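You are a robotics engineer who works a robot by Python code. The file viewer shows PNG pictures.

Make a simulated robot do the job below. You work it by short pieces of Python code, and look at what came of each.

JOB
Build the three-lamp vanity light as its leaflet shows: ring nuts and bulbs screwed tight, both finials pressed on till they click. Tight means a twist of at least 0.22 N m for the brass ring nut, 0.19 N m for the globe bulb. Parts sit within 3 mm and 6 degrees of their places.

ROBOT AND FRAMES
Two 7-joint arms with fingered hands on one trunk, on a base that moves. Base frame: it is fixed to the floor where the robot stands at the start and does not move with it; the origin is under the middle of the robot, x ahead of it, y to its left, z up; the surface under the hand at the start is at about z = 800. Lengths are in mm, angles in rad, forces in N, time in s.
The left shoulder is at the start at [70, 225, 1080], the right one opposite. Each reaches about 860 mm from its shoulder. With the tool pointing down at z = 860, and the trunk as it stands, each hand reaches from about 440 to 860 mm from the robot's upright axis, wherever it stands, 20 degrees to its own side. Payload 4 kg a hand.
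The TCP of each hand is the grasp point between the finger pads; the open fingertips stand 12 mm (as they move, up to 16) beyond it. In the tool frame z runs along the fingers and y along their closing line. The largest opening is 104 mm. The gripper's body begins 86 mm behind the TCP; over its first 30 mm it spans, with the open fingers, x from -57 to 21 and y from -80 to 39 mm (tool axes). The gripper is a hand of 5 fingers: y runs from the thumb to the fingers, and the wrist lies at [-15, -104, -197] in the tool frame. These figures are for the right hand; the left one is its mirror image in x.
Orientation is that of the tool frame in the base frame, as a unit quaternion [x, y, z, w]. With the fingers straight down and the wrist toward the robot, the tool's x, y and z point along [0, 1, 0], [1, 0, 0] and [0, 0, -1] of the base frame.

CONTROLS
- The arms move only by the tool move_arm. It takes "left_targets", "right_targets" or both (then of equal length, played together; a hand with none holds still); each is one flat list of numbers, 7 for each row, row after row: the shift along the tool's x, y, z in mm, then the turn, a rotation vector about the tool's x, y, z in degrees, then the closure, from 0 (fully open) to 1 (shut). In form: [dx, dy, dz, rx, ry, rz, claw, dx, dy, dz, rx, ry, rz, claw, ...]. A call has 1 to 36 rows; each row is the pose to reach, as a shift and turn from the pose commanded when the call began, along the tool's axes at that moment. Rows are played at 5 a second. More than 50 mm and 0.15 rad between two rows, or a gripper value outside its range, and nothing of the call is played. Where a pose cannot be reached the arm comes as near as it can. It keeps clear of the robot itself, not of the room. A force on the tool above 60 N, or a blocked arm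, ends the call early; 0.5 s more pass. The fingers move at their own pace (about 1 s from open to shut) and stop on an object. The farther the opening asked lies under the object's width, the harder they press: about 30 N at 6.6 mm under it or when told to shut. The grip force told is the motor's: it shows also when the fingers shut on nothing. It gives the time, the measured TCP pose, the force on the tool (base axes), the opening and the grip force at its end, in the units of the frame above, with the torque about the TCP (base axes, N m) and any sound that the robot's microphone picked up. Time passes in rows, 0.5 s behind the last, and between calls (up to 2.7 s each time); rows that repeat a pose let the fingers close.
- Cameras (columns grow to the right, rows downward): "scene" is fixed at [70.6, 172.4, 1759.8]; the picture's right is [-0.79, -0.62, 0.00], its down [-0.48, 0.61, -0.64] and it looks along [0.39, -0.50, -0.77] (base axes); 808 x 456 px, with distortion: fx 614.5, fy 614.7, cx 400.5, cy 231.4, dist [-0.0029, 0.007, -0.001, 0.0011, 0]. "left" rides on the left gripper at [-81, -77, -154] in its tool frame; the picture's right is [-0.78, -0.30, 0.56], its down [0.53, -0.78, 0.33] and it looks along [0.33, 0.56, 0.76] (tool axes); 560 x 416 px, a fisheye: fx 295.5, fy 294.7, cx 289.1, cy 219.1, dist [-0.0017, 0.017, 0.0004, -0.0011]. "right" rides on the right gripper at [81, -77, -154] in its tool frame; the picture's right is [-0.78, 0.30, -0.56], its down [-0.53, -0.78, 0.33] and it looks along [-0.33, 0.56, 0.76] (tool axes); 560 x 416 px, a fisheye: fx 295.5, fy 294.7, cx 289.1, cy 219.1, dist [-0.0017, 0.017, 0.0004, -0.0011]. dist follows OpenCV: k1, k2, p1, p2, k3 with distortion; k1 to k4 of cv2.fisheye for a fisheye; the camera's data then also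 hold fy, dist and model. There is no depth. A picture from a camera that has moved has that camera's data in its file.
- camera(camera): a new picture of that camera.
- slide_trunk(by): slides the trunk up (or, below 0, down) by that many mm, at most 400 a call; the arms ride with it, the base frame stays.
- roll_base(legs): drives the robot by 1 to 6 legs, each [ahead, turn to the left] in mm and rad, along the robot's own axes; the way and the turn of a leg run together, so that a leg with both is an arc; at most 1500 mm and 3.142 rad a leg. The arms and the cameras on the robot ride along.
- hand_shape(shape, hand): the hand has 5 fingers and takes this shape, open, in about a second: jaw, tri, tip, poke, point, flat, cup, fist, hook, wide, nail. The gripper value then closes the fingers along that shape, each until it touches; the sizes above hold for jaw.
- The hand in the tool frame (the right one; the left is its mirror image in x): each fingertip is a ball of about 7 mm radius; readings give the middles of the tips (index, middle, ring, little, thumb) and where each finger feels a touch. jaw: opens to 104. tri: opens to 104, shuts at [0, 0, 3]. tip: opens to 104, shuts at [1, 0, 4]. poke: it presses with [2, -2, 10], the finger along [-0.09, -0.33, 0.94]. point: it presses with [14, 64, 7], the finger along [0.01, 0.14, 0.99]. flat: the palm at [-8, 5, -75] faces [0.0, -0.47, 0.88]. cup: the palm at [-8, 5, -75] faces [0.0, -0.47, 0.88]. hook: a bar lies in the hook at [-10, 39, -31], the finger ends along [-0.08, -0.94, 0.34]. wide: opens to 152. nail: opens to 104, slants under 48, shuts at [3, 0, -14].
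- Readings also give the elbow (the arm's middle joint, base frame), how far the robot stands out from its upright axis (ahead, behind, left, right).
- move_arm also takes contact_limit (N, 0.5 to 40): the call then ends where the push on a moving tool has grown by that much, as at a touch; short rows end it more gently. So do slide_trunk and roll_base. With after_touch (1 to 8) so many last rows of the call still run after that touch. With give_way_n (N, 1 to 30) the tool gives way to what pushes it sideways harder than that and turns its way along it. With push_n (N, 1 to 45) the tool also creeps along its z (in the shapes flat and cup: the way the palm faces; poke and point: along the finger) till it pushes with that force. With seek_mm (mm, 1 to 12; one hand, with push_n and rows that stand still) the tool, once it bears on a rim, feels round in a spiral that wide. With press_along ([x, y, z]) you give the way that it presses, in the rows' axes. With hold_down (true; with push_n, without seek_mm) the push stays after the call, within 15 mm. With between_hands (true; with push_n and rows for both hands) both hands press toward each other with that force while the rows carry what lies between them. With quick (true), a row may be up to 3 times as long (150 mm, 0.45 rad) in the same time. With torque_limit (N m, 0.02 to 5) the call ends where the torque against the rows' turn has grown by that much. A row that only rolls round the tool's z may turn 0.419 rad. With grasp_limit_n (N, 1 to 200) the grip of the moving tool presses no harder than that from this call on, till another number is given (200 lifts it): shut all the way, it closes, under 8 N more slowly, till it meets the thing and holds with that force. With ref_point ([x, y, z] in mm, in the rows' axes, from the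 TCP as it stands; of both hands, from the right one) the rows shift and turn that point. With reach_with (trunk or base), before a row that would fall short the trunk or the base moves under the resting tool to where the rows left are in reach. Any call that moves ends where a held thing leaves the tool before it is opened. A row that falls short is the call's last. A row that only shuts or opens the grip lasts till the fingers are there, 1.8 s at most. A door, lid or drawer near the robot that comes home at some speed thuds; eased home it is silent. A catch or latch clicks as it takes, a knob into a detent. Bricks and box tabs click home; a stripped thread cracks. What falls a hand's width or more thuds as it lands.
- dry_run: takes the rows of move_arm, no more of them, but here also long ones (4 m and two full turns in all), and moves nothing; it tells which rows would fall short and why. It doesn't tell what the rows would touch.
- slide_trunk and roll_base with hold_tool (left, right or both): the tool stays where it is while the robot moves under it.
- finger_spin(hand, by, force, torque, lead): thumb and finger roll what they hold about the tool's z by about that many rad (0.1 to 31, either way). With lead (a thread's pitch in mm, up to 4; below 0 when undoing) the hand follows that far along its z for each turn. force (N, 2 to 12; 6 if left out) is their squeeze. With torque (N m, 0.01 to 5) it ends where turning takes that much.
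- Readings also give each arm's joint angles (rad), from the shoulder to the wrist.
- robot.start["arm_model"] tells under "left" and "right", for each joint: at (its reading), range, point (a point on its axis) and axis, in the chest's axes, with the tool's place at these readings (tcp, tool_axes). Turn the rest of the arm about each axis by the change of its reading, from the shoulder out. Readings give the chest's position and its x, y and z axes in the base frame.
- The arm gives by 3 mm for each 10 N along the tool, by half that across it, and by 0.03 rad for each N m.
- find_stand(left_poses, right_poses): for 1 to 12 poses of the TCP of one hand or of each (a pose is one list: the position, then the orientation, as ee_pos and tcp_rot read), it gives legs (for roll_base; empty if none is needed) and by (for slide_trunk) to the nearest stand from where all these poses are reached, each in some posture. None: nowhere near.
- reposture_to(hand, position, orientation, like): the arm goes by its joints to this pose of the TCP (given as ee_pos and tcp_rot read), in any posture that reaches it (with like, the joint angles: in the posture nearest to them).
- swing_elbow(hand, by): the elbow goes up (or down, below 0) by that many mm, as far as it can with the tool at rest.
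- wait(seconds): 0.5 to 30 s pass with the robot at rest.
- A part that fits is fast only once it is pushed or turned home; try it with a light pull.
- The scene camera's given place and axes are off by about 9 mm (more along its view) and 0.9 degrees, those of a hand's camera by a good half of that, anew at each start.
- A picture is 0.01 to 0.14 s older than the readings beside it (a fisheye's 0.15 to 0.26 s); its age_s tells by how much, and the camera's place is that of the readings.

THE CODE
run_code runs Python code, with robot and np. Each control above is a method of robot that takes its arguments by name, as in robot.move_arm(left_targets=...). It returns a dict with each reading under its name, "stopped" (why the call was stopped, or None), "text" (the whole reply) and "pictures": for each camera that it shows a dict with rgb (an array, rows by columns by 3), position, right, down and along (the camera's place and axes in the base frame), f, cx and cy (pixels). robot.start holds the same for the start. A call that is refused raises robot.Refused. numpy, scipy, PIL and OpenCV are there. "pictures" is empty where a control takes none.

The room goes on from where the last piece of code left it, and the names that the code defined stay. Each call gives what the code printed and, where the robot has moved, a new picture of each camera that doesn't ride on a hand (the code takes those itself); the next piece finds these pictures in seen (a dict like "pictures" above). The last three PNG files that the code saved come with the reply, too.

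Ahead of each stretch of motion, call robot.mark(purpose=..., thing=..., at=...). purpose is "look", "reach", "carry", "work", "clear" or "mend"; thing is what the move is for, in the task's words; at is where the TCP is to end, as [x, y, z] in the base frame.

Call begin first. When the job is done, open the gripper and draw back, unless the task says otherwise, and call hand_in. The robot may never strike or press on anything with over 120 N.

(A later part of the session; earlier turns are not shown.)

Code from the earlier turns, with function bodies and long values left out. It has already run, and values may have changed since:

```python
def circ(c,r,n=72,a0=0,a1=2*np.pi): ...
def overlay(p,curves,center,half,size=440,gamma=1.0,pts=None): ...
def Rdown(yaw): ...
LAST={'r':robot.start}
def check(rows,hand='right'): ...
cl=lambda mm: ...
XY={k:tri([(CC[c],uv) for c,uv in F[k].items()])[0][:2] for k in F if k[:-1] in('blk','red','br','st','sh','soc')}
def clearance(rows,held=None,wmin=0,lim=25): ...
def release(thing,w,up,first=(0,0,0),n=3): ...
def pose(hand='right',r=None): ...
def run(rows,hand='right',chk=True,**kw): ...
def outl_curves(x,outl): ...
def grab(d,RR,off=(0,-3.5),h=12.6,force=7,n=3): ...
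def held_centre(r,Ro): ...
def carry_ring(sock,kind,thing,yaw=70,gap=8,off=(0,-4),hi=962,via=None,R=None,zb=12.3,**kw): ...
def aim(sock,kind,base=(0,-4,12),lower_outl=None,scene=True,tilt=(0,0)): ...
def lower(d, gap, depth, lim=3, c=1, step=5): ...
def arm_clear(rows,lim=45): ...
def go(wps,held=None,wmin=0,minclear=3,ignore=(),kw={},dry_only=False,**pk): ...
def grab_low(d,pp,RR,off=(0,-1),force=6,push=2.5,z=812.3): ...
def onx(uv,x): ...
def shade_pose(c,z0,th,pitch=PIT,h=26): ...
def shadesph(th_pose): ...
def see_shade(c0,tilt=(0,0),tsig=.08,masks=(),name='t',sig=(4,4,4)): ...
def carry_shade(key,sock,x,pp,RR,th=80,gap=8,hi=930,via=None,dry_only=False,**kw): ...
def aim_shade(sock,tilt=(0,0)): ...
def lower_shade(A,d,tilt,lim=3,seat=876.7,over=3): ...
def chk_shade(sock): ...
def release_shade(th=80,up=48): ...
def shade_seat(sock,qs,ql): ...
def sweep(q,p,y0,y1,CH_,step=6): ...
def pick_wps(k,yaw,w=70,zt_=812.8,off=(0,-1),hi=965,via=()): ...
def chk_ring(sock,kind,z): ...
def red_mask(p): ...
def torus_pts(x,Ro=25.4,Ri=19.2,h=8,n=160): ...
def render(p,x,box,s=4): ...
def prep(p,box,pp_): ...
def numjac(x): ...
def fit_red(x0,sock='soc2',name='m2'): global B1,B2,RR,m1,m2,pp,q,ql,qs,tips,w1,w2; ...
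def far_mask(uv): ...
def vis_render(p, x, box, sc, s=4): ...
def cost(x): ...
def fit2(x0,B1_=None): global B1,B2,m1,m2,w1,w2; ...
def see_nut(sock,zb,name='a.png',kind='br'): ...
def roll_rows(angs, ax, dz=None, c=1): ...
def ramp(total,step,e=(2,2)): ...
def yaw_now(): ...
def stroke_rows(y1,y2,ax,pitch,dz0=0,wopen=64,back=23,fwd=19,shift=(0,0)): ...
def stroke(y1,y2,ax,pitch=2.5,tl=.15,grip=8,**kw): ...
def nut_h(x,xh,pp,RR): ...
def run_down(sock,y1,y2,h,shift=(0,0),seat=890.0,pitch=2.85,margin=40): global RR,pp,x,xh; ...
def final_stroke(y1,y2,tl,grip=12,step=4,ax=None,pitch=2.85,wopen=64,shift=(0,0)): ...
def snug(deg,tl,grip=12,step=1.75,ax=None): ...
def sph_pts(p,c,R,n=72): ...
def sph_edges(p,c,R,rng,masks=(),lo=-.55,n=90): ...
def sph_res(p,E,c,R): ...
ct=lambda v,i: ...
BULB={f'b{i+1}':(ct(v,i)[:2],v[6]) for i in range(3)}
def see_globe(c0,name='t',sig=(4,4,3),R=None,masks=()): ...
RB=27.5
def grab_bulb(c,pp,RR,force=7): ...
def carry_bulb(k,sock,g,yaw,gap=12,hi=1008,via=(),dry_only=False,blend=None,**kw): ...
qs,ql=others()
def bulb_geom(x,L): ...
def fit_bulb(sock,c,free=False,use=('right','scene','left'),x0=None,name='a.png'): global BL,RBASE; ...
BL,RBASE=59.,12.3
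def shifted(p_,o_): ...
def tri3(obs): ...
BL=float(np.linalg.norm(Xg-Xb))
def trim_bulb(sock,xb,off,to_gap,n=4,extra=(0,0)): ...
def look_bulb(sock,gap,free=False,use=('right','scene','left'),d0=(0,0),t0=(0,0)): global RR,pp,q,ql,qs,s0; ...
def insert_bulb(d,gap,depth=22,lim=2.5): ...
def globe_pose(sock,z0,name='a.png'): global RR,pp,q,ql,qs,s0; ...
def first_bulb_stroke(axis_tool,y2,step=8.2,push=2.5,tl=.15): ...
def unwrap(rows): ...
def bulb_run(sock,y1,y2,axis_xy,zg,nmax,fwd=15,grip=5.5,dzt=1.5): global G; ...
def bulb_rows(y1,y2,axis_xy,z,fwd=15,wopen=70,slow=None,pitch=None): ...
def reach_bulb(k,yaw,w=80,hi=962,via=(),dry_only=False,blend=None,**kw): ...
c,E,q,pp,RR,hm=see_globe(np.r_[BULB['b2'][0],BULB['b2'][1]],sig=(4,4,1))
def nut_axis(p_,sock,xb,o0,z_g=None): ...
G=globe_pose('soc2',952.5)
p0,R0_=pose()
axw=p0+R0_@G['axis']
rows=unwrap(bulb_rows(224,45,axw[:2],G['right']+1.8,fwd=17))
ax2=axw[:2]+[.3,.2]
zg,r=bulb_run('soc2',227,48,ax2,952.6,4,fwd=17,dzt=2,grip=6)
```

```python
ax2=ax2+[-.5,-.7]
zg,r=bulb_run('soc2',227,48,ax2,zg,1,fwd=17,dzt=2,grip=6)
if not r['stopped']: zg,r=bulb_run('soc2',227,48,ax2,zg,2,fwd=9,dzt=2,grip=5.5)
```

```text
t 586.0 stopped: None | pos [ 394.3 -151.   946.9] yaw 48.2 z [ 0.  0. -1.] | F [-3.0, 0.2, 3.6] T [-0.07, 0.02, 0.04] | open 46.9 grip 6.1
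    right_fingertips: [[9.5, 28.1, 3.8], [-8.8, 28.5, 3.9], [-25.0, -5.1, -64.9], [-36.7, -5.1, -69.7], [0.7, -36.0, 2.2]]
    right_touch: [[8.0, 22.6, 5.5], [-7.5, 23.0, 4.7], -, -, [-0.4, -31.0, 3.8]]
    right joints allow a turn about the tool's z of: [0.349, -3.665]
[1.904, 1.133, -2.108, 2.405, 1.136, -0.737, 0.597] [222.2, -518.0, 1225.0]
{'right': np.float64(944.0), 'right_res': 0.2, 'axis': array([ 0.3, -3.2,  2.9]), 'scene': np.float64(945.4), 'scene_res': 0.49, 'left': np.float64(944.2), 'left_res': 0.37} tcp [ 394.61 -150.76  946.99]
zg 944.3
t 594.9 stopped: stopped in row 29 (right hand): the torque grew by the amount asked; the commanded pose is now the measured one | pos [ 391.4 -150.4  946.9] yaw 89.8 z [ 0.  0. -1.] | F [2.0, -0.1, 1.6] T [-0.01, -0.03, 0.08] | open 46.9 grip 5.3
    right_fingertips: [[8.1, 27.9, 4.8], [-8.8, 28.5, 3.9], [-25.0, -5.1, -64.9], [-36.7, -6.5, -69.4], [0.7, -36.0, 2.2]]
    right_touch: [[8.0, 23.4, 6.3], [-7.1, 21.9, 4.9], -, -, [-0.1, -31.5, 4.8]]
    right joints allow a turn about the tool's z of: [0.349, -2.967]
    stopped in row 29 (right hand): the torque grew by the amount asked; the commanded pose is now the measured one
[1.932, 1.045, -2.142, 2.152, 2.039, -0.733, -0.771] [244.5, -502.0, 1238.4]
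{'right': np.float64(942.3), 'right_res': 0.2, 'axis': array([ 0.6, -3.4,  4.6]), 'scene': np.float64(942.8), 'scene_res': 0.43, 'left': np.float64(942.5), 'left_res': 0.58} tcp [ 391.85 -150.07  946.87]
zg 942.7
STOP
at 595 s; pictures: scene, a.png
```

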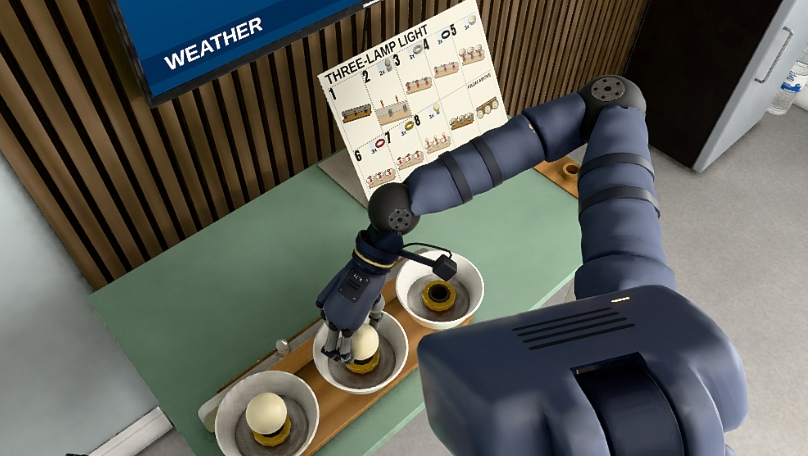

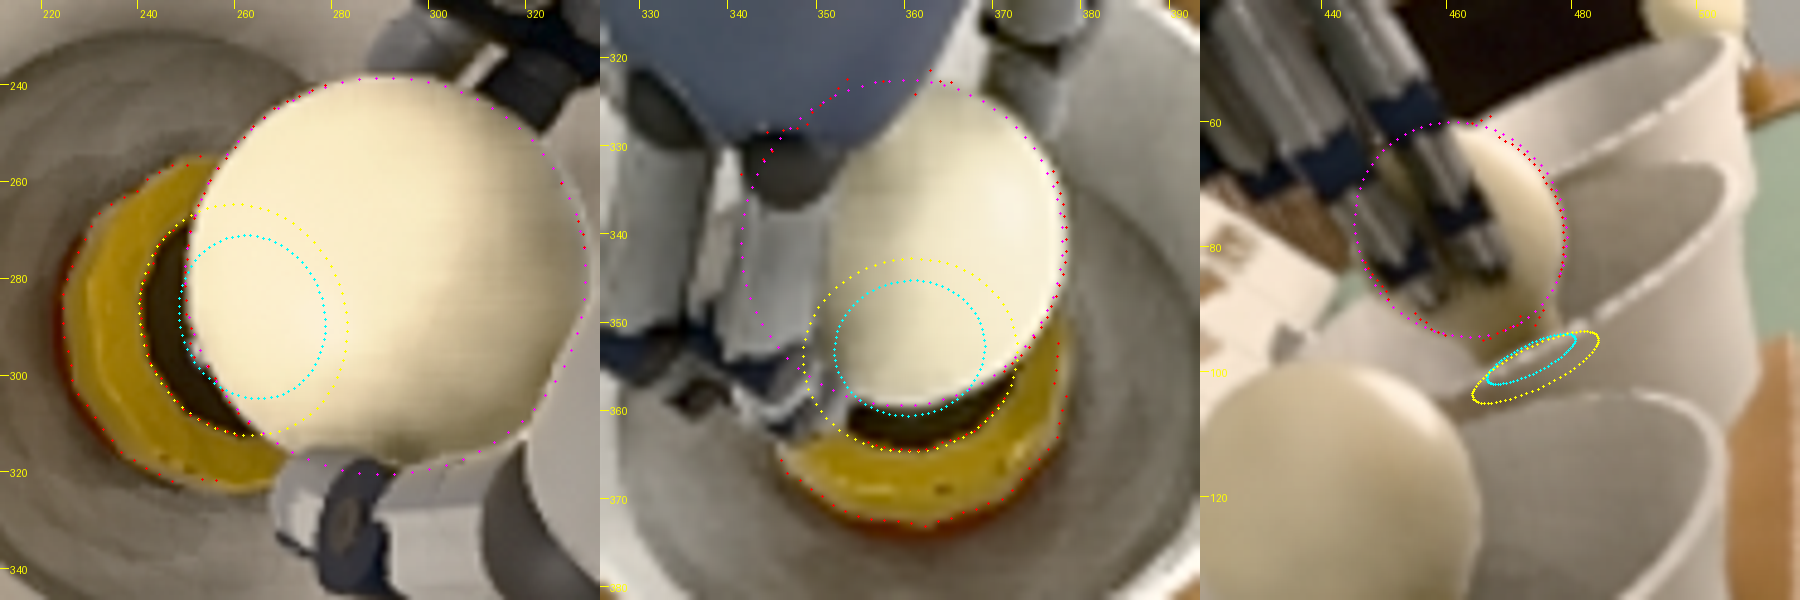

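```python
r=snug(9,.25,grip=11,step=1.5,ax=(0,-3))
```

```text
t 596.4 stopped: None | pos [ 393.  -150.9  947.1] yaw 81.3 z [ 0. -0. -1.] | F [1.7, -0.3, 3.4] T [-0.01, 0.0, 0.21] | open 44.8 grip 11.0
    right_fingertips: [[9.6, 27.4, 3.3], [-8.8, 26.5, 3.7], [-25.0, -5.1, -64.9], [-37.5, -6.0, -71.0], [-1.9, -34.7, 2.3]]
    right_touch: [[9.1, 22.2, 5.0], [-7.1, 21.9, 4.8], -, -, [-1.5, -31.6, 4.4]]
    right joints allow a turn about the tool's z of: [0.873, -3.142]
at 596 s; pictures: scene
```

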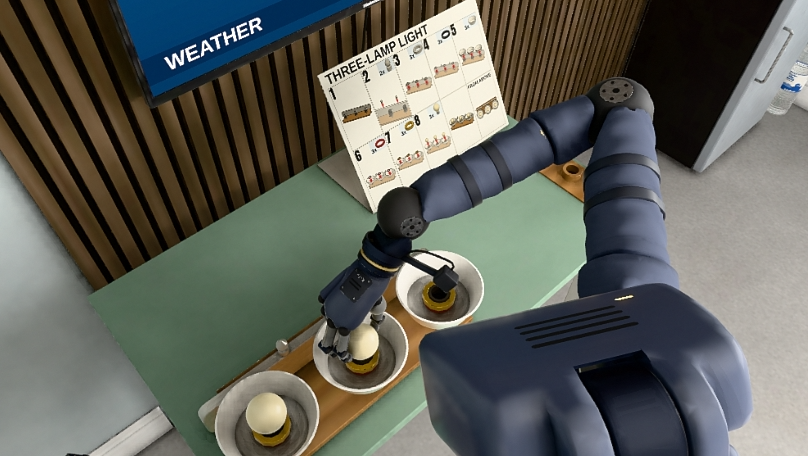

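```python
r=snug(4.5,.14,grip=12,step=1.5,ax=(0,-3))
```

```text
t 597.3 stopped: None | pos [ 392.4 -151.8  946.8] yaw 76.7 z [ 0. -0. -1.] | F [1.8, -2.5, 1.5] T [0.02, 0.02, 0.28] | open 44.7 grip 11.4
    right_fingertips: [[8.6, 26.2, 4.2], [-9.2, 25.9, 3.6], [-25.0, -5.1, -64.9], [-37.5, -6.0, -71.0], [-2.2, -36.0, 2.4]]
    right_touch: [[8.0, 21.6, 4.6], [-7.0, 22.3, 4.9], -, -, [-1.6, -31.2, 3.3]]
    right joints allow a turn about the tool's z of: [0.873, -3.142]
at 597 s; pictures: scene
```

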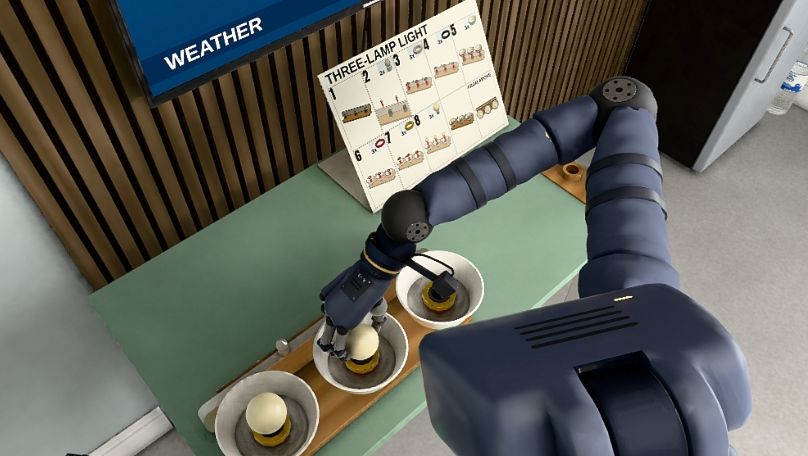

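```python
BULB['f2']=(XY['soc2'].copy(),942.4)
r=release('globe bulb',74,52)
GT=np.array([-.3,-3.2,2.2])
via=[(np.array([385,-400,992.]),Rdown(42),cl(78))]
for yw in (0,-15,-30): rows=reach_bulb('b3',yw,w=84,via=via,hi=955,blend=[120,55,0],dry_only=True)
```

```text
t 599.4 stopped: None | pos [ 391.2 -150.1  998.1] yaw 76.3 z [-0.   -0.01 -1.  ] | F [-0.3, 0.0, -0.8] T [-0.01, -0.02, -0.02] | open 73.2 grip 0.1
    right_fingertips: [[9.2, 44.0, 3.9], [-9.5, 43.3, 4.4], [-25.3, -6.7, -55.7], [-35.5, -7.8, -61.8], [-1.9, -45.6, 2.3]]
    right joints allow a turn about the tool's z of: [0.698, -3.142]
19 rows; clearance {'f2': (13.7, 2, [9.0, 44.0, 4.0]), 'b3': (6.8, 19, [0.0, -49.0, 3.0])} arm {} elbow to [  14. -538. 1094.] [ 2.44  1.94 -2.25  0.83  1.84 -1.18 -1.14]
(True, 'every row is in reach')
19 rows; clearance {'f2': (13.7, 2, [9.0, 44.0, 4.0]), 'b3': (6.8, 19, [0.0, -49.0, 3.0])} arm {} elbow to [ -13. -527. 1079.] [ 2.37  2.03 -2.14  1.03  1.63 -1.04 -0.76]
(True, 'every row is in reach')
19 rows; clearance {'f2': (13.6, 2, [9.0, 44.0, 4.0]), 'b3': (6.8, 19, [0.0, -49.0, 3.0])} arm {} elbow to [ -31. -519. 1074.] [ 2.31  2.09 -2.11  1.19  1.41 -0.95 -0.34]
(True, 'every row is in reach')
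at 599 s; pictures: scene
```

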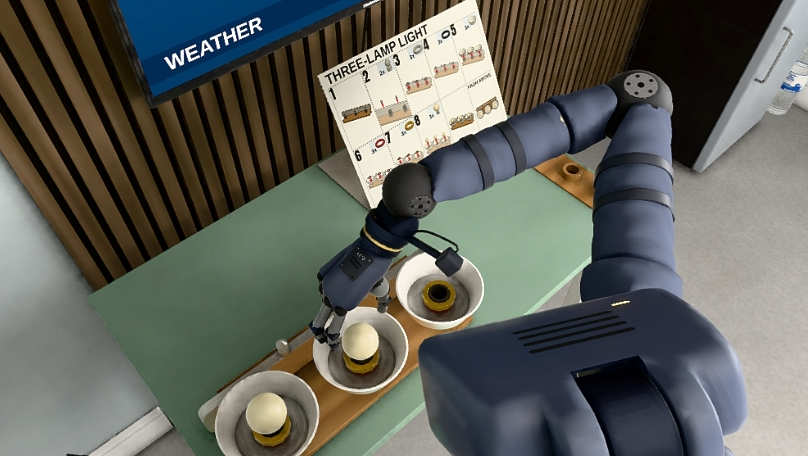

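```python
via=[(np.array([385,-400,998.]),Rdown(42),cl(78))]
r=reach_bulb('b3',-8,w=84,via=via,hi=955,blend=[120,55,0])
```

```text
19 rows; clearance {'f2': (14.7, 2, [9.0, 44.0, 4.0]), 'b3': (6.8, 19, [0.0, -49.0, 3.0])} arm {} elbow to [  -2. -531. 1083.] [ 2.41  2.   -2.18  0.94  1.72 -1.11 -0.94]
t 603.5 stopped: None | pos [ 267.6 -791.4  864.3] yaw -8.0 z [-0.  0. -1.] | F [-0.1, -0.2, -0.3] T [0.02, 0.02, -0.02] | open 82.1 grip 0.0
    right_fingertips: [[8.9, 49.0, 3.8], [-8.9, 49.0, 3.9], [-24.9, -6.6, -55.5], [-35.5, -7.8, -61.8], [-0.6, -48.7, 3.1]]
    right joints allow a turn about the tool's z of: [2.967, -0.349]
   q [2.351, 1.993, -2.189, 0.955, 1.773, -1.07, -0.942] elbow [-9.6, -532.6, 1093.4]
at 604 s; pictures: scene
```

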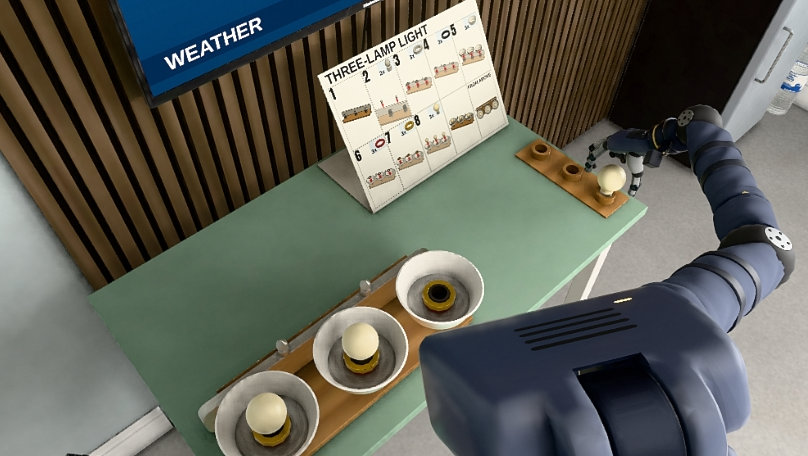

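```python
c,E,q,pp,RR,hm=see_globe(np.r_[BULB['b3'][0],BULB['b3'][1]],sig=(4,4,1))
overlay(q,[sph_pts(q,c,RB)[0],circ(np.r_[c[:2],818],20)],c-[0,0,15],80,700,pts=E).save('a.png')
```

```text
globe [ 266.24 -790.4   866.15] res 0.18 tcp [ 267.35 -791.67  864.66] in tool [ 1.1  -1.28 -1.48]
at 604 s; pictures: a.png
```

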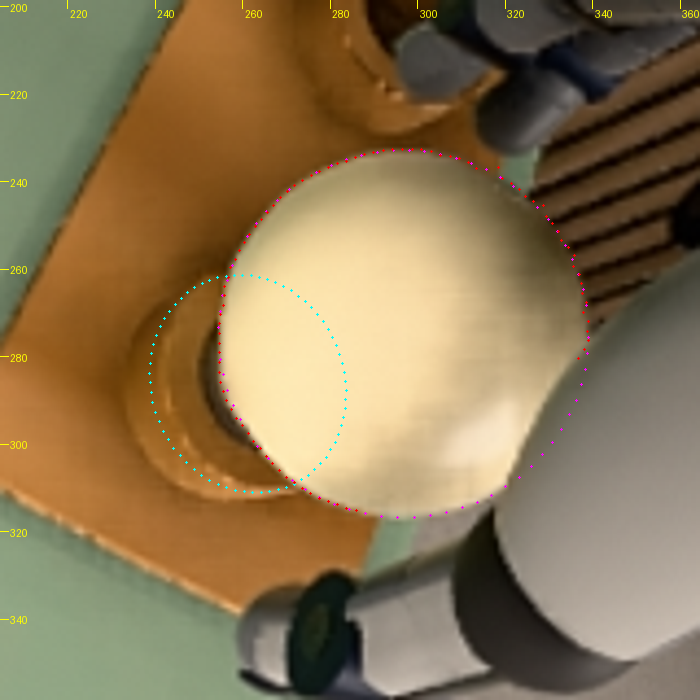

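```python
GT=np.array([.2,-3.0,1.8])
r=grab_bulb(c,pp,RR)
c2,E,q,pp2,RR2,hm=see_globe(np.r_[c[:2],865.6],sig=(4,4,1))
sv=dict(BULB); viac=[(np.array([330,-540,1002.]),Rdown(45),1)]
rows=carry_bulb('b3','soc3',np.array([-.3,-2.8,2.2]),95,gap=13,hi=1002,via=viac,dry_only=True); BULB.update(sv)
```

```text
shift [1.83 0.65 3.28]
t 605.9 stopped: None | pos [ 267.4 -790.9  868.2] yaw -8.0 z [-0.  0. -1.] | F [-0.7, 0.3, 0.7] T [-0.01, 0.03, -0.04] | open 48.5 grip 7.1
    right_fingertips: [[9.3, 30.4, 3.8], [-8.9, 31.8, 3.4], [-25.3, -7.2, -59.2], [-36.4, -8.1, -65.4], [0.3, -32.4, 2.6]]
    right_touch: [[7.8, 26.4, 4.5], [-7.4, 27.0, 4.9], -, -, [-1.6, -27.1, 4.9]]
    right joints allow a turn about the tool's z of: [2.967, -0.349]
globe [ 266.24 -790.8   868.42] res 0.30 tcp [ 267.62 -790.95  868.32] in tool [-0.05 -1.4  -0.09]
19 rows; clearance {'sh3': (19.7, 15, [-0.0, -3.0, 46.0]), 'soc3': (12.4, 19, [-0.0, -3.0, 46.0])} arm {} elbow to [ 105. -553. 1192.] [ 2.11  1.51 -2.16  2.03  2.19 -1.27 -1.27]
(True, 'every row is in reach')
at 606 s; pictures: scene
```

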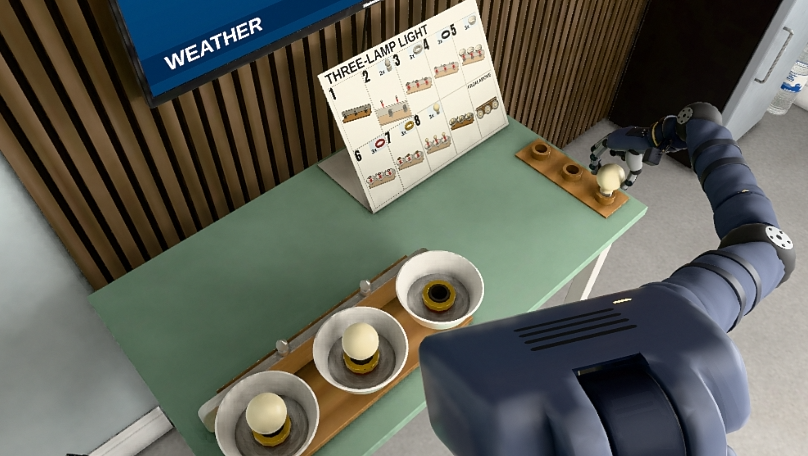

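```python
r=carry_bulb('b3','soc3',np.array([-.3,-2.8,2.2]),88,gap=13,hi=1002,via=viac)
```

```text
18 rows; clearance {'sh3': (19.6, 15, [-0.0, -3.0, 46.0]), 'soc3': (12.4, 18, [-0.0, -3.0, 46.0])} arm {} elbow to [  92. -554. 1185.] [ 2.12  1.56 -2.16  2.06  2.14 -1.23 -1.15]
t 610.0 stopped: None | pos [ 364.3 -317.8  975.2] yaw 88.1 z [-0.    0.01 -1.  ] | F [-0.4, -0.2, -0.3] T [-0.04, 0.01, -0.01] | open 47.9 grip 7.5
    right_fingertips: [[8.8, 29.1, 4.4], [-8.9, 31.8, 3.4], [-24.3, -4.2, -66.1], [-37.1, -6.6, -70.8], [0.3, -32.4, 2.6]]
    right_touch: [[7.4, 26.0, 4.6], [-8.3, 26.9, 5.0], -, -, [-0.9, -27.1, 4.8]]
    right joints allow a turn about the tool's z of: [1.222, -2.618]
   q [2.082, 1.56, -2.121, 2.061, 2.145, -1.227, -1.152] elbow [90.6, -556.2, 1185.2]
at 610 s; pictures: scene
```

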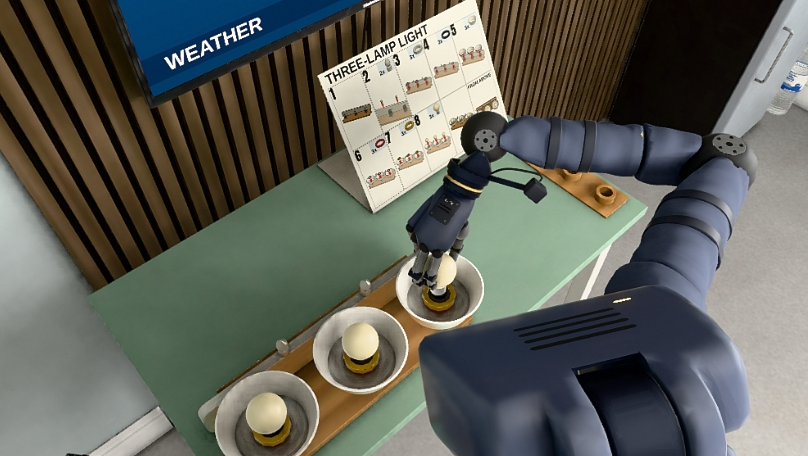

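```python
xb,off=look_bulb('soc3',13,use=('right','scene'),t0=(-2,0))
for i in range(3): xb,off=fit_bulb('soc3',None,use=('right','scene'),x0=xb.copy())
overlay(ql,outl_curves(xb,[([(RBASE,.4),(RBASE,19)],False)])+[sph_pts(ql,bulb_geom(xb,BL),RB)[0]],xb[:3]+[0,0,25],35,600,gamma=.8).save('l.png')
```

```text
right offset [-0.16  0.97 -0.  ] res 0.16 84
   scene offset [ 0.06  0.12 -0.  ] res 0.11 76
base bottom - socket top [ 1.03  1.63 10.27] tilt [-1.75  1.75] L 56.1 Rb 12.3 {'right': (37, 28), 'scene': (31, 30)}
   right offset [-0.16  0.98 -0.  ] res 0.16 85
   scene offset [ 0.08  0.15 -0.  ] res 0.11 73
base bottom - socket top [ 1.09  1.69 10.11] tilt [-1.73  1.78] L 56.1 Rb 12.3 {'right': (37, 27), 'scene': (32, 30)}
   right offset [-0.16  0.98 -0.  ] res 0.16 85
   scene offset [ 0.08  0.15 -0.  ] res 0.11 73
base bottom - socket top [ 1.1   1.7  10.08] tilt [-1.73  1.78] L 56.1 Rb 12.3 {'right': (37, 27), 'scene': (32, 30)}
   right offset [-0.16  0.98 -0.  ] res 0.16 85
   scene offset [ 0.08  0.15 -0.  ] res 0.11 73
base bottom - socket top [ 1.1   1.7  10.07] tilt [-1.73  1.78] L 56.1 Rb 12.3 {'right': (37, 27), 'scene': (32, 30)}
at 610 s; pictures: a.png, l.png
```

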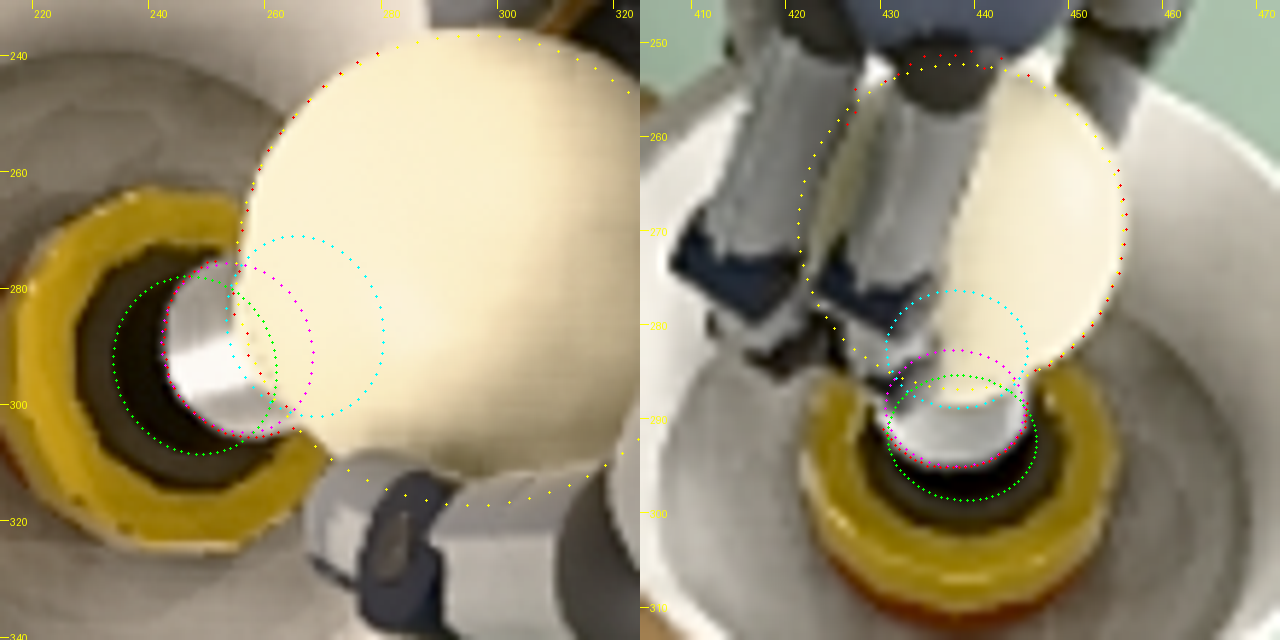

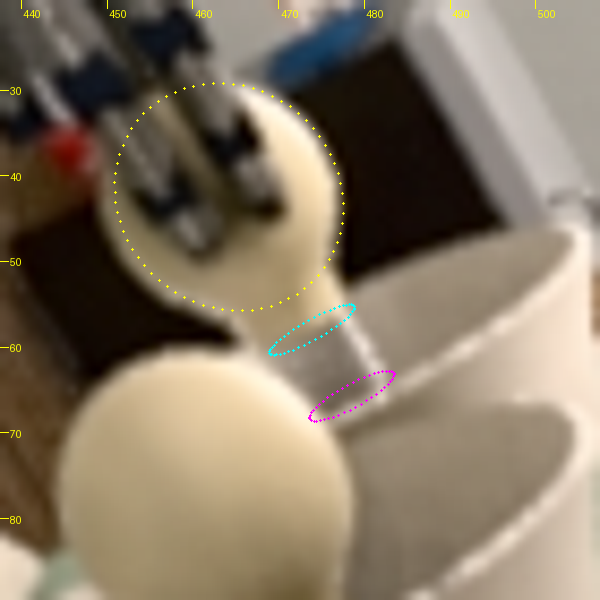

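```python
r=run(trim_bulb('soc3',xb,off,3.5,n=3))
```

```text
t 610.9 stopped: None | pos [ 359.1 -321.   969.7] yaw 88.0 z [ 0.04  0.04 -1.  ] | F [-0.3, -1.1, -0.9] T [-0.04, 0.03, -0.01] | open 47.9 grip 6.9
    right_fingertips: [[8.8, 29.1, 4.4], [-8.9, 31.8, 3.4], [-24.3, -4.2, -66.1], [-37.1, -6.6, -70.8], [0.3, -32.1, 3.5]]
    right_touch: [[6.9, 26.0, 4.9], [-7.9, 26.9, 5.3], -, -, [-0.7, -26.4, 4.9]]
    right joints allow a turn about the tool's z of: [1.222, -2.618]
at 611 s; pictures: scene
```

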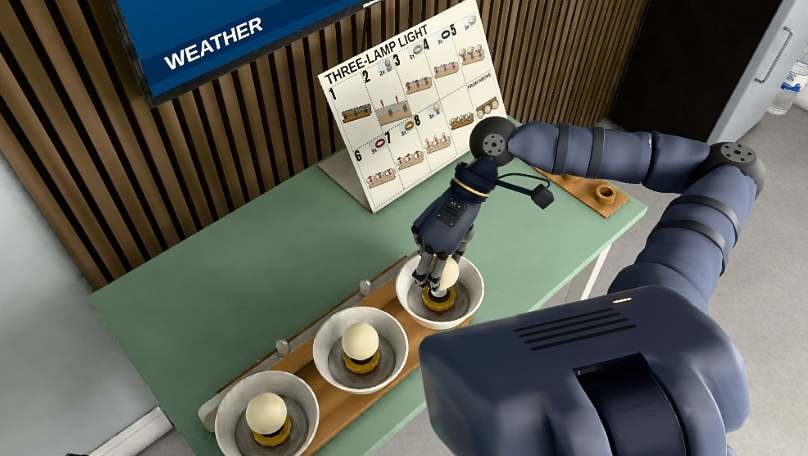

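```python
xb,off=look_bulb('soc3',3.5,use=('right','scene'))
xb,off=fit_bulb('soc3',None,use=('right','scene'),x0=xb.copy())
for k,p_ in (('right',q),('scene',qs)):
    xh,Eh,mh,ol_=nut_axis(p_,'soc3',xb,off[k]); print(k,'nut axis offset',xh[:2]-XY['soc3'],'used',off[k],mh,len(Eh))
```

```text
right offset [ 0.14  0.25 -0.  ] res 0.22 70
   scene offset [-0.07  0.07 -0.  ] res 0.15 49
base bottom - socket top [0.3  0.18 3.85] tilt [-0.14 -0.62] L 56.1 Rb 12.3 {'right': (37, 27), 'scene': (34, 29)}
   right offset [ 0.12  0.27 -0.  ] res 0.22 70
   scene offset [-0.03  0.05 -0.  ] res 0.17 51
base bottom - socket top [0.31 0.17 3.87] tilt [-0.2  -0.62] L 56.1 Rb 12.3 {'right': (37, 26), 'scene': (34, 28)}
right nut axis offset [0.04 0.26] used [ 0.12  0.27 -0.  ] 0.2820540770333603 142
scene nut axis offset [-0.4   0.25] used [-0.03  0.05 -0.  ] 0.15793936360150573 148
at 611 s; pictures: a.png
```

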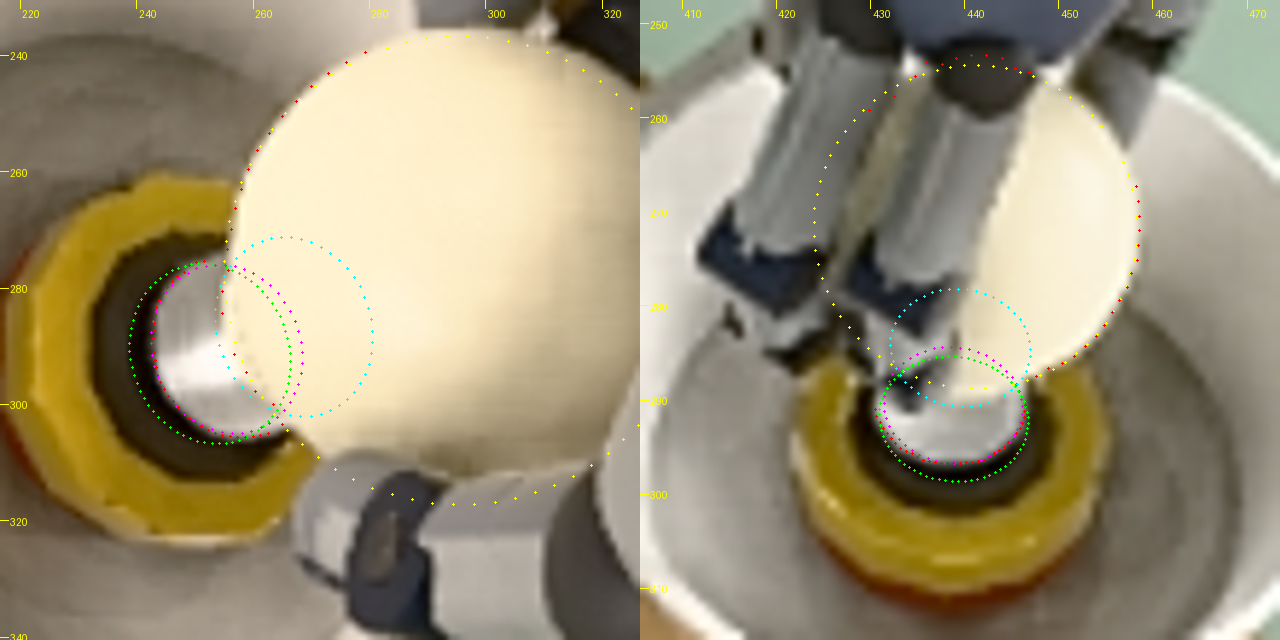

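```python
r=insert_bulb((-.3,-.15),3.9,depth=14)
G=globe_pose('soc3',LAST['r']['right_ee_pos'][2]-4)
```

```text
t 612.9 stopped: stopped in row 7 (right hand): the force on the tool changed by as much as was asked; the commanded pose now lies on the row's line, as far along as the tool got | pos [ 360.5 -322.3  956.7] yaw 88.0 z [ 0.04  0.04 -1.  ] | F [0.8, -0.3, -0.3] T [0.03, -0.02, -0.02] | open 47.8 grip 6.6
    right_fingertips: [[8.8, 29.1, 4.4], [-7.9, 31.4, 4.3], [-24.3, -4.2, -66.1], [-37.1, -6.6, -70.8], [0.3, -32.1, 3.5]]
    right_touch: [[7.1, 26.6, 5.5], [-8.8, 26.9, 4.9], -, -, [-1.0, -26.6, 4.5]]
    right joints allow a turn about the tool's z of: [1.222, -2.618]
    stopped in row 7 (right hand): the force on the tool changed by as much as was asked; the commanded pose now lies on the row's line, as far along as the tool got
{'right': np.float64(954.1), 'right_res': 0.39, 'axis': array([-2. ,  0.3,  2.3]), 'scene': np.float64(955.0), 'scene_res': 0.43, 'left': np.float64(952.8), 'left_res': 0.21} tcp [ 360.1  -321.7   956.37]
at 613 s; pictures: scene, a.png
```

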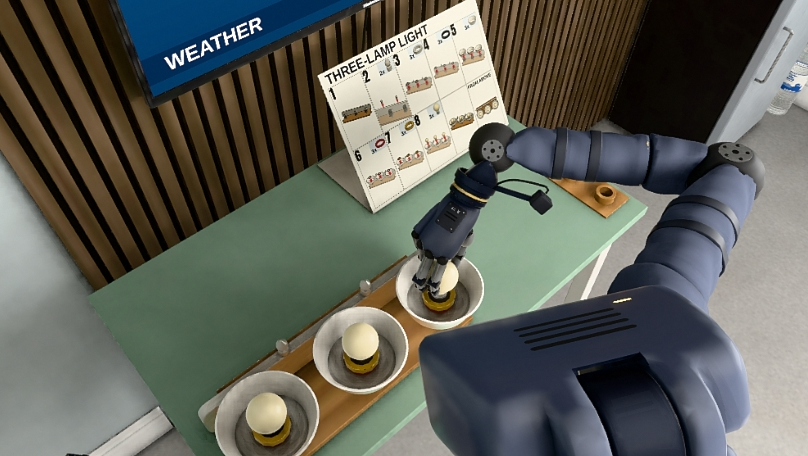

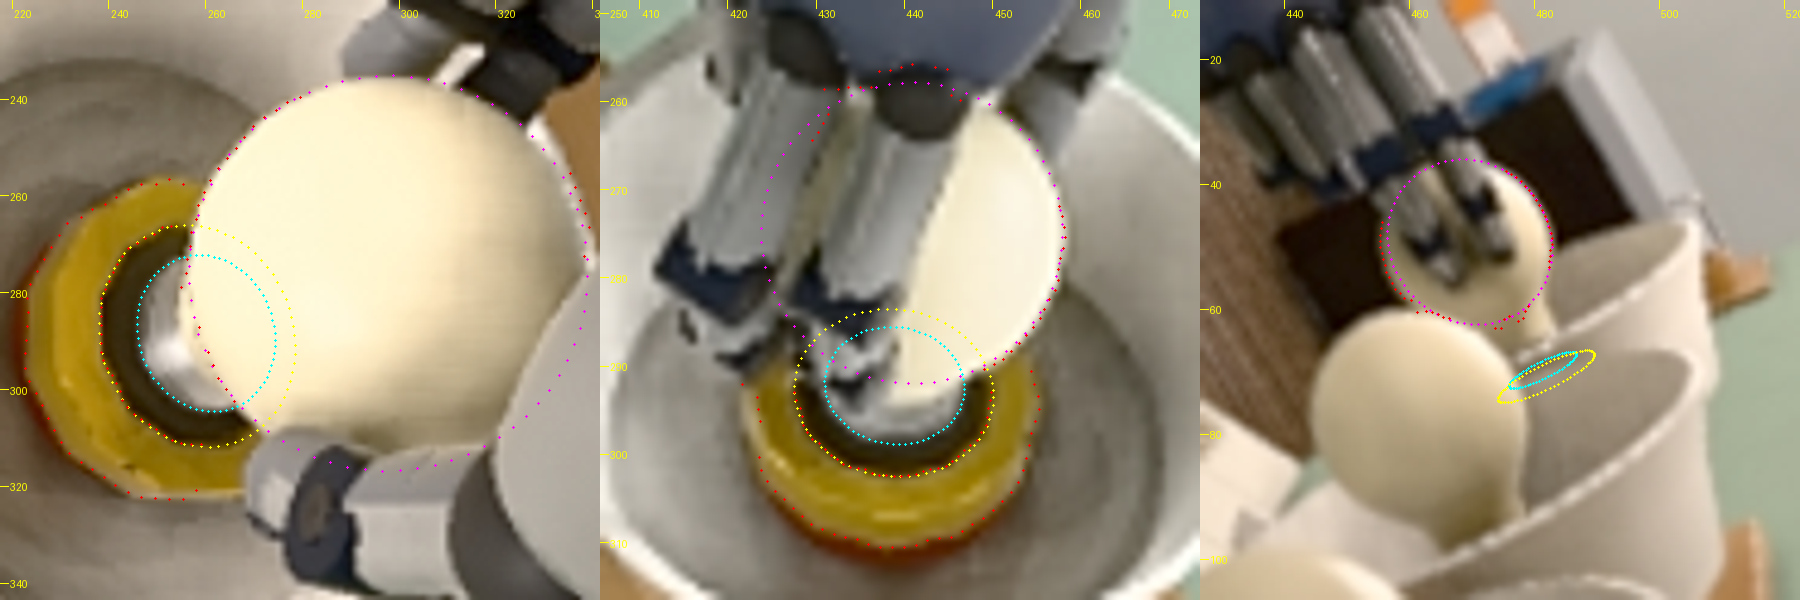

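```python
r=first_bulb_stroke((-1.5,-.2,2.5),42)
G=globe_pose('soc3',952.8)
p0,R0_=pose(); axw=p0+R0_@G['axis']; print(axw,p0,pp)
for y1,y2 in ((205,38),(216,37)):
    rows=unwrap(bulb_rows(y1,y2,axw[:2],954.8,fwd=17)); print(len(rows),check(rows),clearance(rows,wmin=48),arm_clear(rows))
CH=np.array(LAST['r']['chest position'])
for o_ in sweep(np.array(r['right_joint angles']),np.r_[XY['soc3'],952],42,230,CH,step=6)[::4]: print(o_[0],o_[1],o_[2].round())
```

```text
t 614.9 stopped: None | pos [ 360.1 -320.6  956.2] yaw 41.7 z [ 0.04  0.   -1.  ] | F [0.8, 1.5, 0.7] T [0.01, -0.02, 0.07] | open 47.9 grip 7.0
    right_fingertips: [[9.6, 31.0, 3.6], [-9.1, 32.0, 3.8], [-24.3, -4.2, -66.1], [-37.1, -6.6, -70.8], [0.3, -32.1, 3.5]]
    right_touch: [[7.1, 25.9, 5.0], [-7.2, 26.9, 5.0], -, -, [-0.8, -25.3, 4.5]]
    right joints allow a turn about the tool's z of: [0.349, -3.491]
[1.934, 1.833, -2.011, 2.368, 1.555, -0.902, -0.222] [9.6, -547.8, 1149.4]
{'right': np.float64(952.9), 'right_res': 0.25, 'axis': array([-2.4,  0.5,  4. ]), 'scene': np.float64(954.4), 'scene_res': 0.36, 'left': np.float64(952.8), 'left_res': 0.19} tcp [ 360.18 -320.04  956.79]
[ 362.38 -322.1   952.29] [ 360.22 -320.65  956.2 ] [ 360.18 -320.04  956.79]
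23 (True, 'every row is in reach') {} ({}, array([ 1.95,  1.79, -2.03,  2.36,  1.51, -0.92, -0.1 ]), array([  21.76, -550.22, 1154.75]))
24 (True, 'every row is in reach') {} ({}, array([ 1.94,  1.79, -2.03,  2.36,  1.49, -0.92, -0.07]), array([  21.16, -550.16, 1155.03]))
42.0 [ 1.93  1.79 -2.02  2.33  1.58 -0.92 -0.22] [  22. -550. 1156.]
66.0 [ 1.95  1.69 -2.04  2.18  1.92 -1.03 -0.79] [  53. -554. 1167.]
90.0 [ 1.95  1.55 -2.07  2.04  2.13 -1.19 -1.23] [  97. -554. 1184.]
114.0 [ 1.92  1.39 -2.07  1.93  2.23 -1.38 -1.59] [ 144. -546. 1201.]
138.0 [ 1.9   1.25 -2.07  1.87  2.24 -1.55 -1.9 ] [ 187. -532. 1213.]
162.0 [ 1.88  1.13 -2.06  1.86  2.17 -1.7  -2.17] [ 222. -515. 1222.]
186.0 [ 1.87  1.04 -2.06  1.9   2.06 -1.81 -2.44] [ 246. -500. 1228.]
210.0 [ 1.88  0.99 -2.06  2.    1.9  -1.88 -2.7 ] [ 260. -490. 1234.]
at 615 s; pictures: scene, a.png
```

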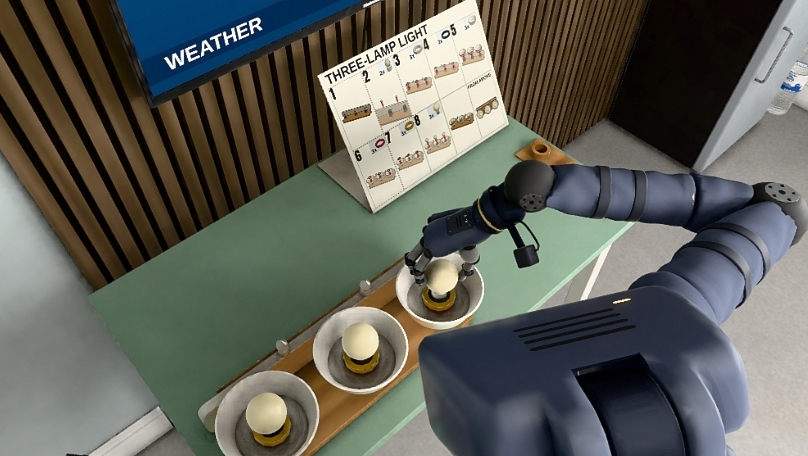

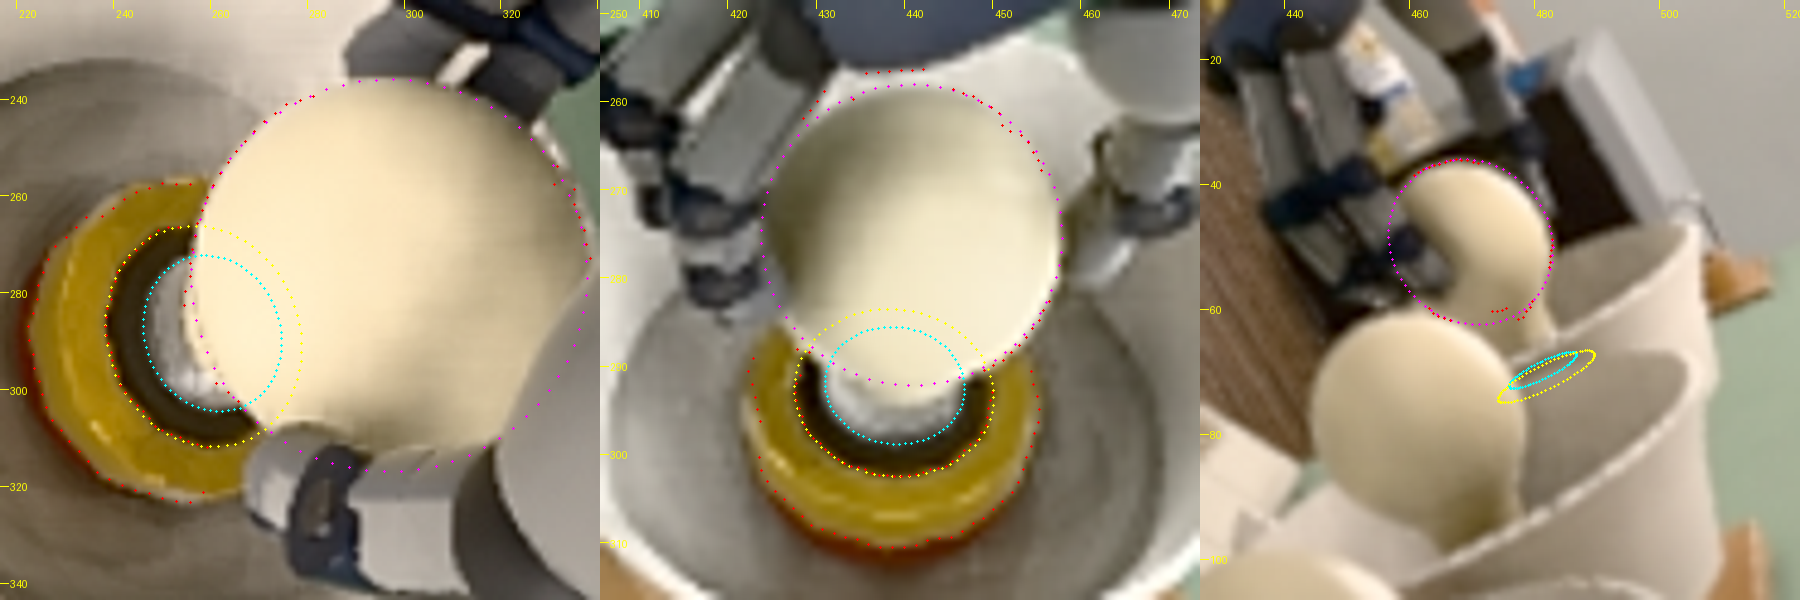

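```python
print(axw, yaw_now(), pose())
print(LAST['r']['text'][:1500])
```

```text
[ 362.38 -322.1   952.29] 41.91569278292648 (array([ 360.22, -320.65,  956.2 ]), array([[-0.67,  0.74,  0.05],
       [ 0.74,  0.67,  0.  ],
       [-0.03,  0.03, -1.  ]]))
clock: 614.9
left_ee_pos: [491.5, 246.4, 965.7]
left_tcp_rot: [0.913, 0.246, 0.085, 0.313]
left_force: [-0.1, 0.8, -0.3]
left_wrist_torque: [0.01, 0.0, 0.0]
left_opening: 103.6
left_grip_force: 0.1
left_shape: jaw
left_fingertips: [[-6.3, 57.8, 2.8], [11.5, 58.9, 5.0], [28.4, 60.5, 0.5], [42.5, 56.8, -18.6], [-0.3, -59.0, 1.3]]
left_joint angles: [0.23, 1.274, -0.417, 1.885, 2.463, -0.641, -1.33]
left_elbow: [111.2, 538.8, 1085.8]
right_ee_pos: [360.1, -320.6, 956.2]
right_tcp_rot: [0.409, 0.912, 0.01, 0.02]
right_force: [0.8, 1.5, 0.7]
right_wrist_torque: [0.01, -0.02, 0.07]
right_opening: 47.9
right_grip_force: 7.0
right_shape: tri
right_fingertips: [[9.6, 31.0, 3.6], [-9.1, 32.0, 3.8], [-24.3, -4.2, -66.1], [-37.1, -6.6, -70.8], [0.3, -32.1, 3.5]]
right_touch: [[7.1, 25.9, 5.0], [-7.2, 26.9, 5.0], -, -, [-0.8, -25.3, 4.5]]
right_joint angles: [1.934, 1.833, -2.011, 2.368, 1.555, -0.902, -0.222]
right_elbow: [9.6, -547.8, 1149.4]
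right joints allow a turn about the tool's z of: [0.349, -3.491]
trunk travel left (down, up): [-679.0, 261.0]
robot x, y, heading: [1.5, -2.7, 0.001]
stands out: [555.0, 270.0, 612.0, 619.0]
chest position: [-0.2, 0.4, 1183.2]
chest axes: [[1.0, -0.0005, -0.0003], [0.0005, 1.0, -0.0002], [0.0003, 0.0002, 1.0]]
at 615 s; pictures: none, as the robot has not moved
```

```python
ax3=axw[:2].copy()
robot.mark(purpose='work',thing='globe bulb',at=[float(ax3[0]),float(ax3[1]),946.0])
zg,r=bulb_run('soc3',216,37,ax3,952.7,3,fwd=17,dzt=2,grip=6)
print(zg, r['right_force'], r['right_wrist_torque'])
```

```text
t 622.1 stopped: None | pos [ 364.7 -319.3  954. ] yaw 36.6 z [ 0.    0.01 -1.  ] | F [2.6, 1.8, 1.1] T [-0.01, 0.04, 0.04] | open 48.0 grip 6.4
    right_fingertips: [[9.5, 27.9, 3.5], [-9.2, 28.6, 4.0], [-24.3, -4.2, -66.1], [-37.0, -5.9, -69.7], [0.7, -35.5, 2.6]]
    right_touch: [[7.1, 24.1, 5.1], [-7.4, 24.6, 4.8], -, -, [0.2, -30.2, 4.9]]
    right joints allow a turn about the tool's z of: [0.349, -3.491]
[1.939, 1.796, -2.03, 2.363, 1.489, -0.909, -0.068] [20.8, -547.6, 1156.7]
{'right': np.float64(951.1), 'right_res': 0.25, 'axis': array([-0.2, -2.8,  3. ]), 'scene': np.float64(951.6), 'scene_res': 0.22, 'left': np.float64(951.7), 'left_res': 0.23} tcp [ 364.63 -319.22  954.18]
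zg 951.0
t 629.6 stopped: None | pos [ 366.1 -319.3  951.8] yaw 36.8 z [ 0.01  0.01 -1.  ] | F [1.6, 2.5, 1.2] T [0.0, 0.0, 0.04] | open 47.4 grip 6.2
    right_fingertips: [[9.2, 27.1, 3.3], [-8.6, 27.3, 3.9], [-25.2, -4.9, -64.8], [-37.0, -5.9, -69.7], [0.1, -38.8, 3.0]]
    right_touch: [[7.5, 22.4, 4.8], [-6.7, 21.8, 5.2], -, -, [0.1, -32.1, 5.4]]
    right joints allow a turn about the tool's z of: [0.349, -3.491]
[1.958, 1.796, -2.059, 2.363, 1.475, -0.901, -0.066] [20.8, -547.6, 1156.7]
{'right': np.float64(949.1), 'right_res': 0.26, 'axis': array([-0.2, -4.3,  2.8]), 'scene': np.float64(949.7), 'scene_res': 0.23, 'left': np.float64(950.0), 'left_res': 0.17} tcp [ 365.95 -318.93  951.91]
zg 949.2
t 637.0 stopped: None | pos [ 363.5 -320.4  949.3] yaw 37.0 z [-0.   -0.01 -1.  ] | F [1.2, 2.2, -0.5] T [0.01, 0.02, 0.08] | open 47.2 grip 6.3
    right_fingertips: [[9.5, 28.5, 4.0], [-9.1, 29.6, 4.0], [-25.2, -4.9, -64.8], [-37.1, -6.4, -71.1], [0.1, -36.2, 3.5]]
    right_touch: [[8.1, 24.5, 4.5], [-6.7, 24.1, 3.6], -, -, [1.0, -29.9, 3.4]]
    right joints allow a turn about the tool's z of: [0.349, -3.491]
[1.908, 1.787, -2.012, 2.365, 1.478, -0.901, -0.066] [22.4, -552.6, 1158.7]
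{'right': np.float64(947.5), 'right_res': 0.28, 'axis': array([-0.3, -2.8,  1.6]), 'scene': np.float64(947.8), 'scene_res': 0.2, 'left': np.float64(947.9), 'left_res': 0.23} tcp [ 364.41 -320.08  949.11]
zg 947.5
947.4987379021002 [1.2, 2.2, -0.5] [0.01, 0.02, 0.08]
at 637 s; pictures: scene, a.png
```

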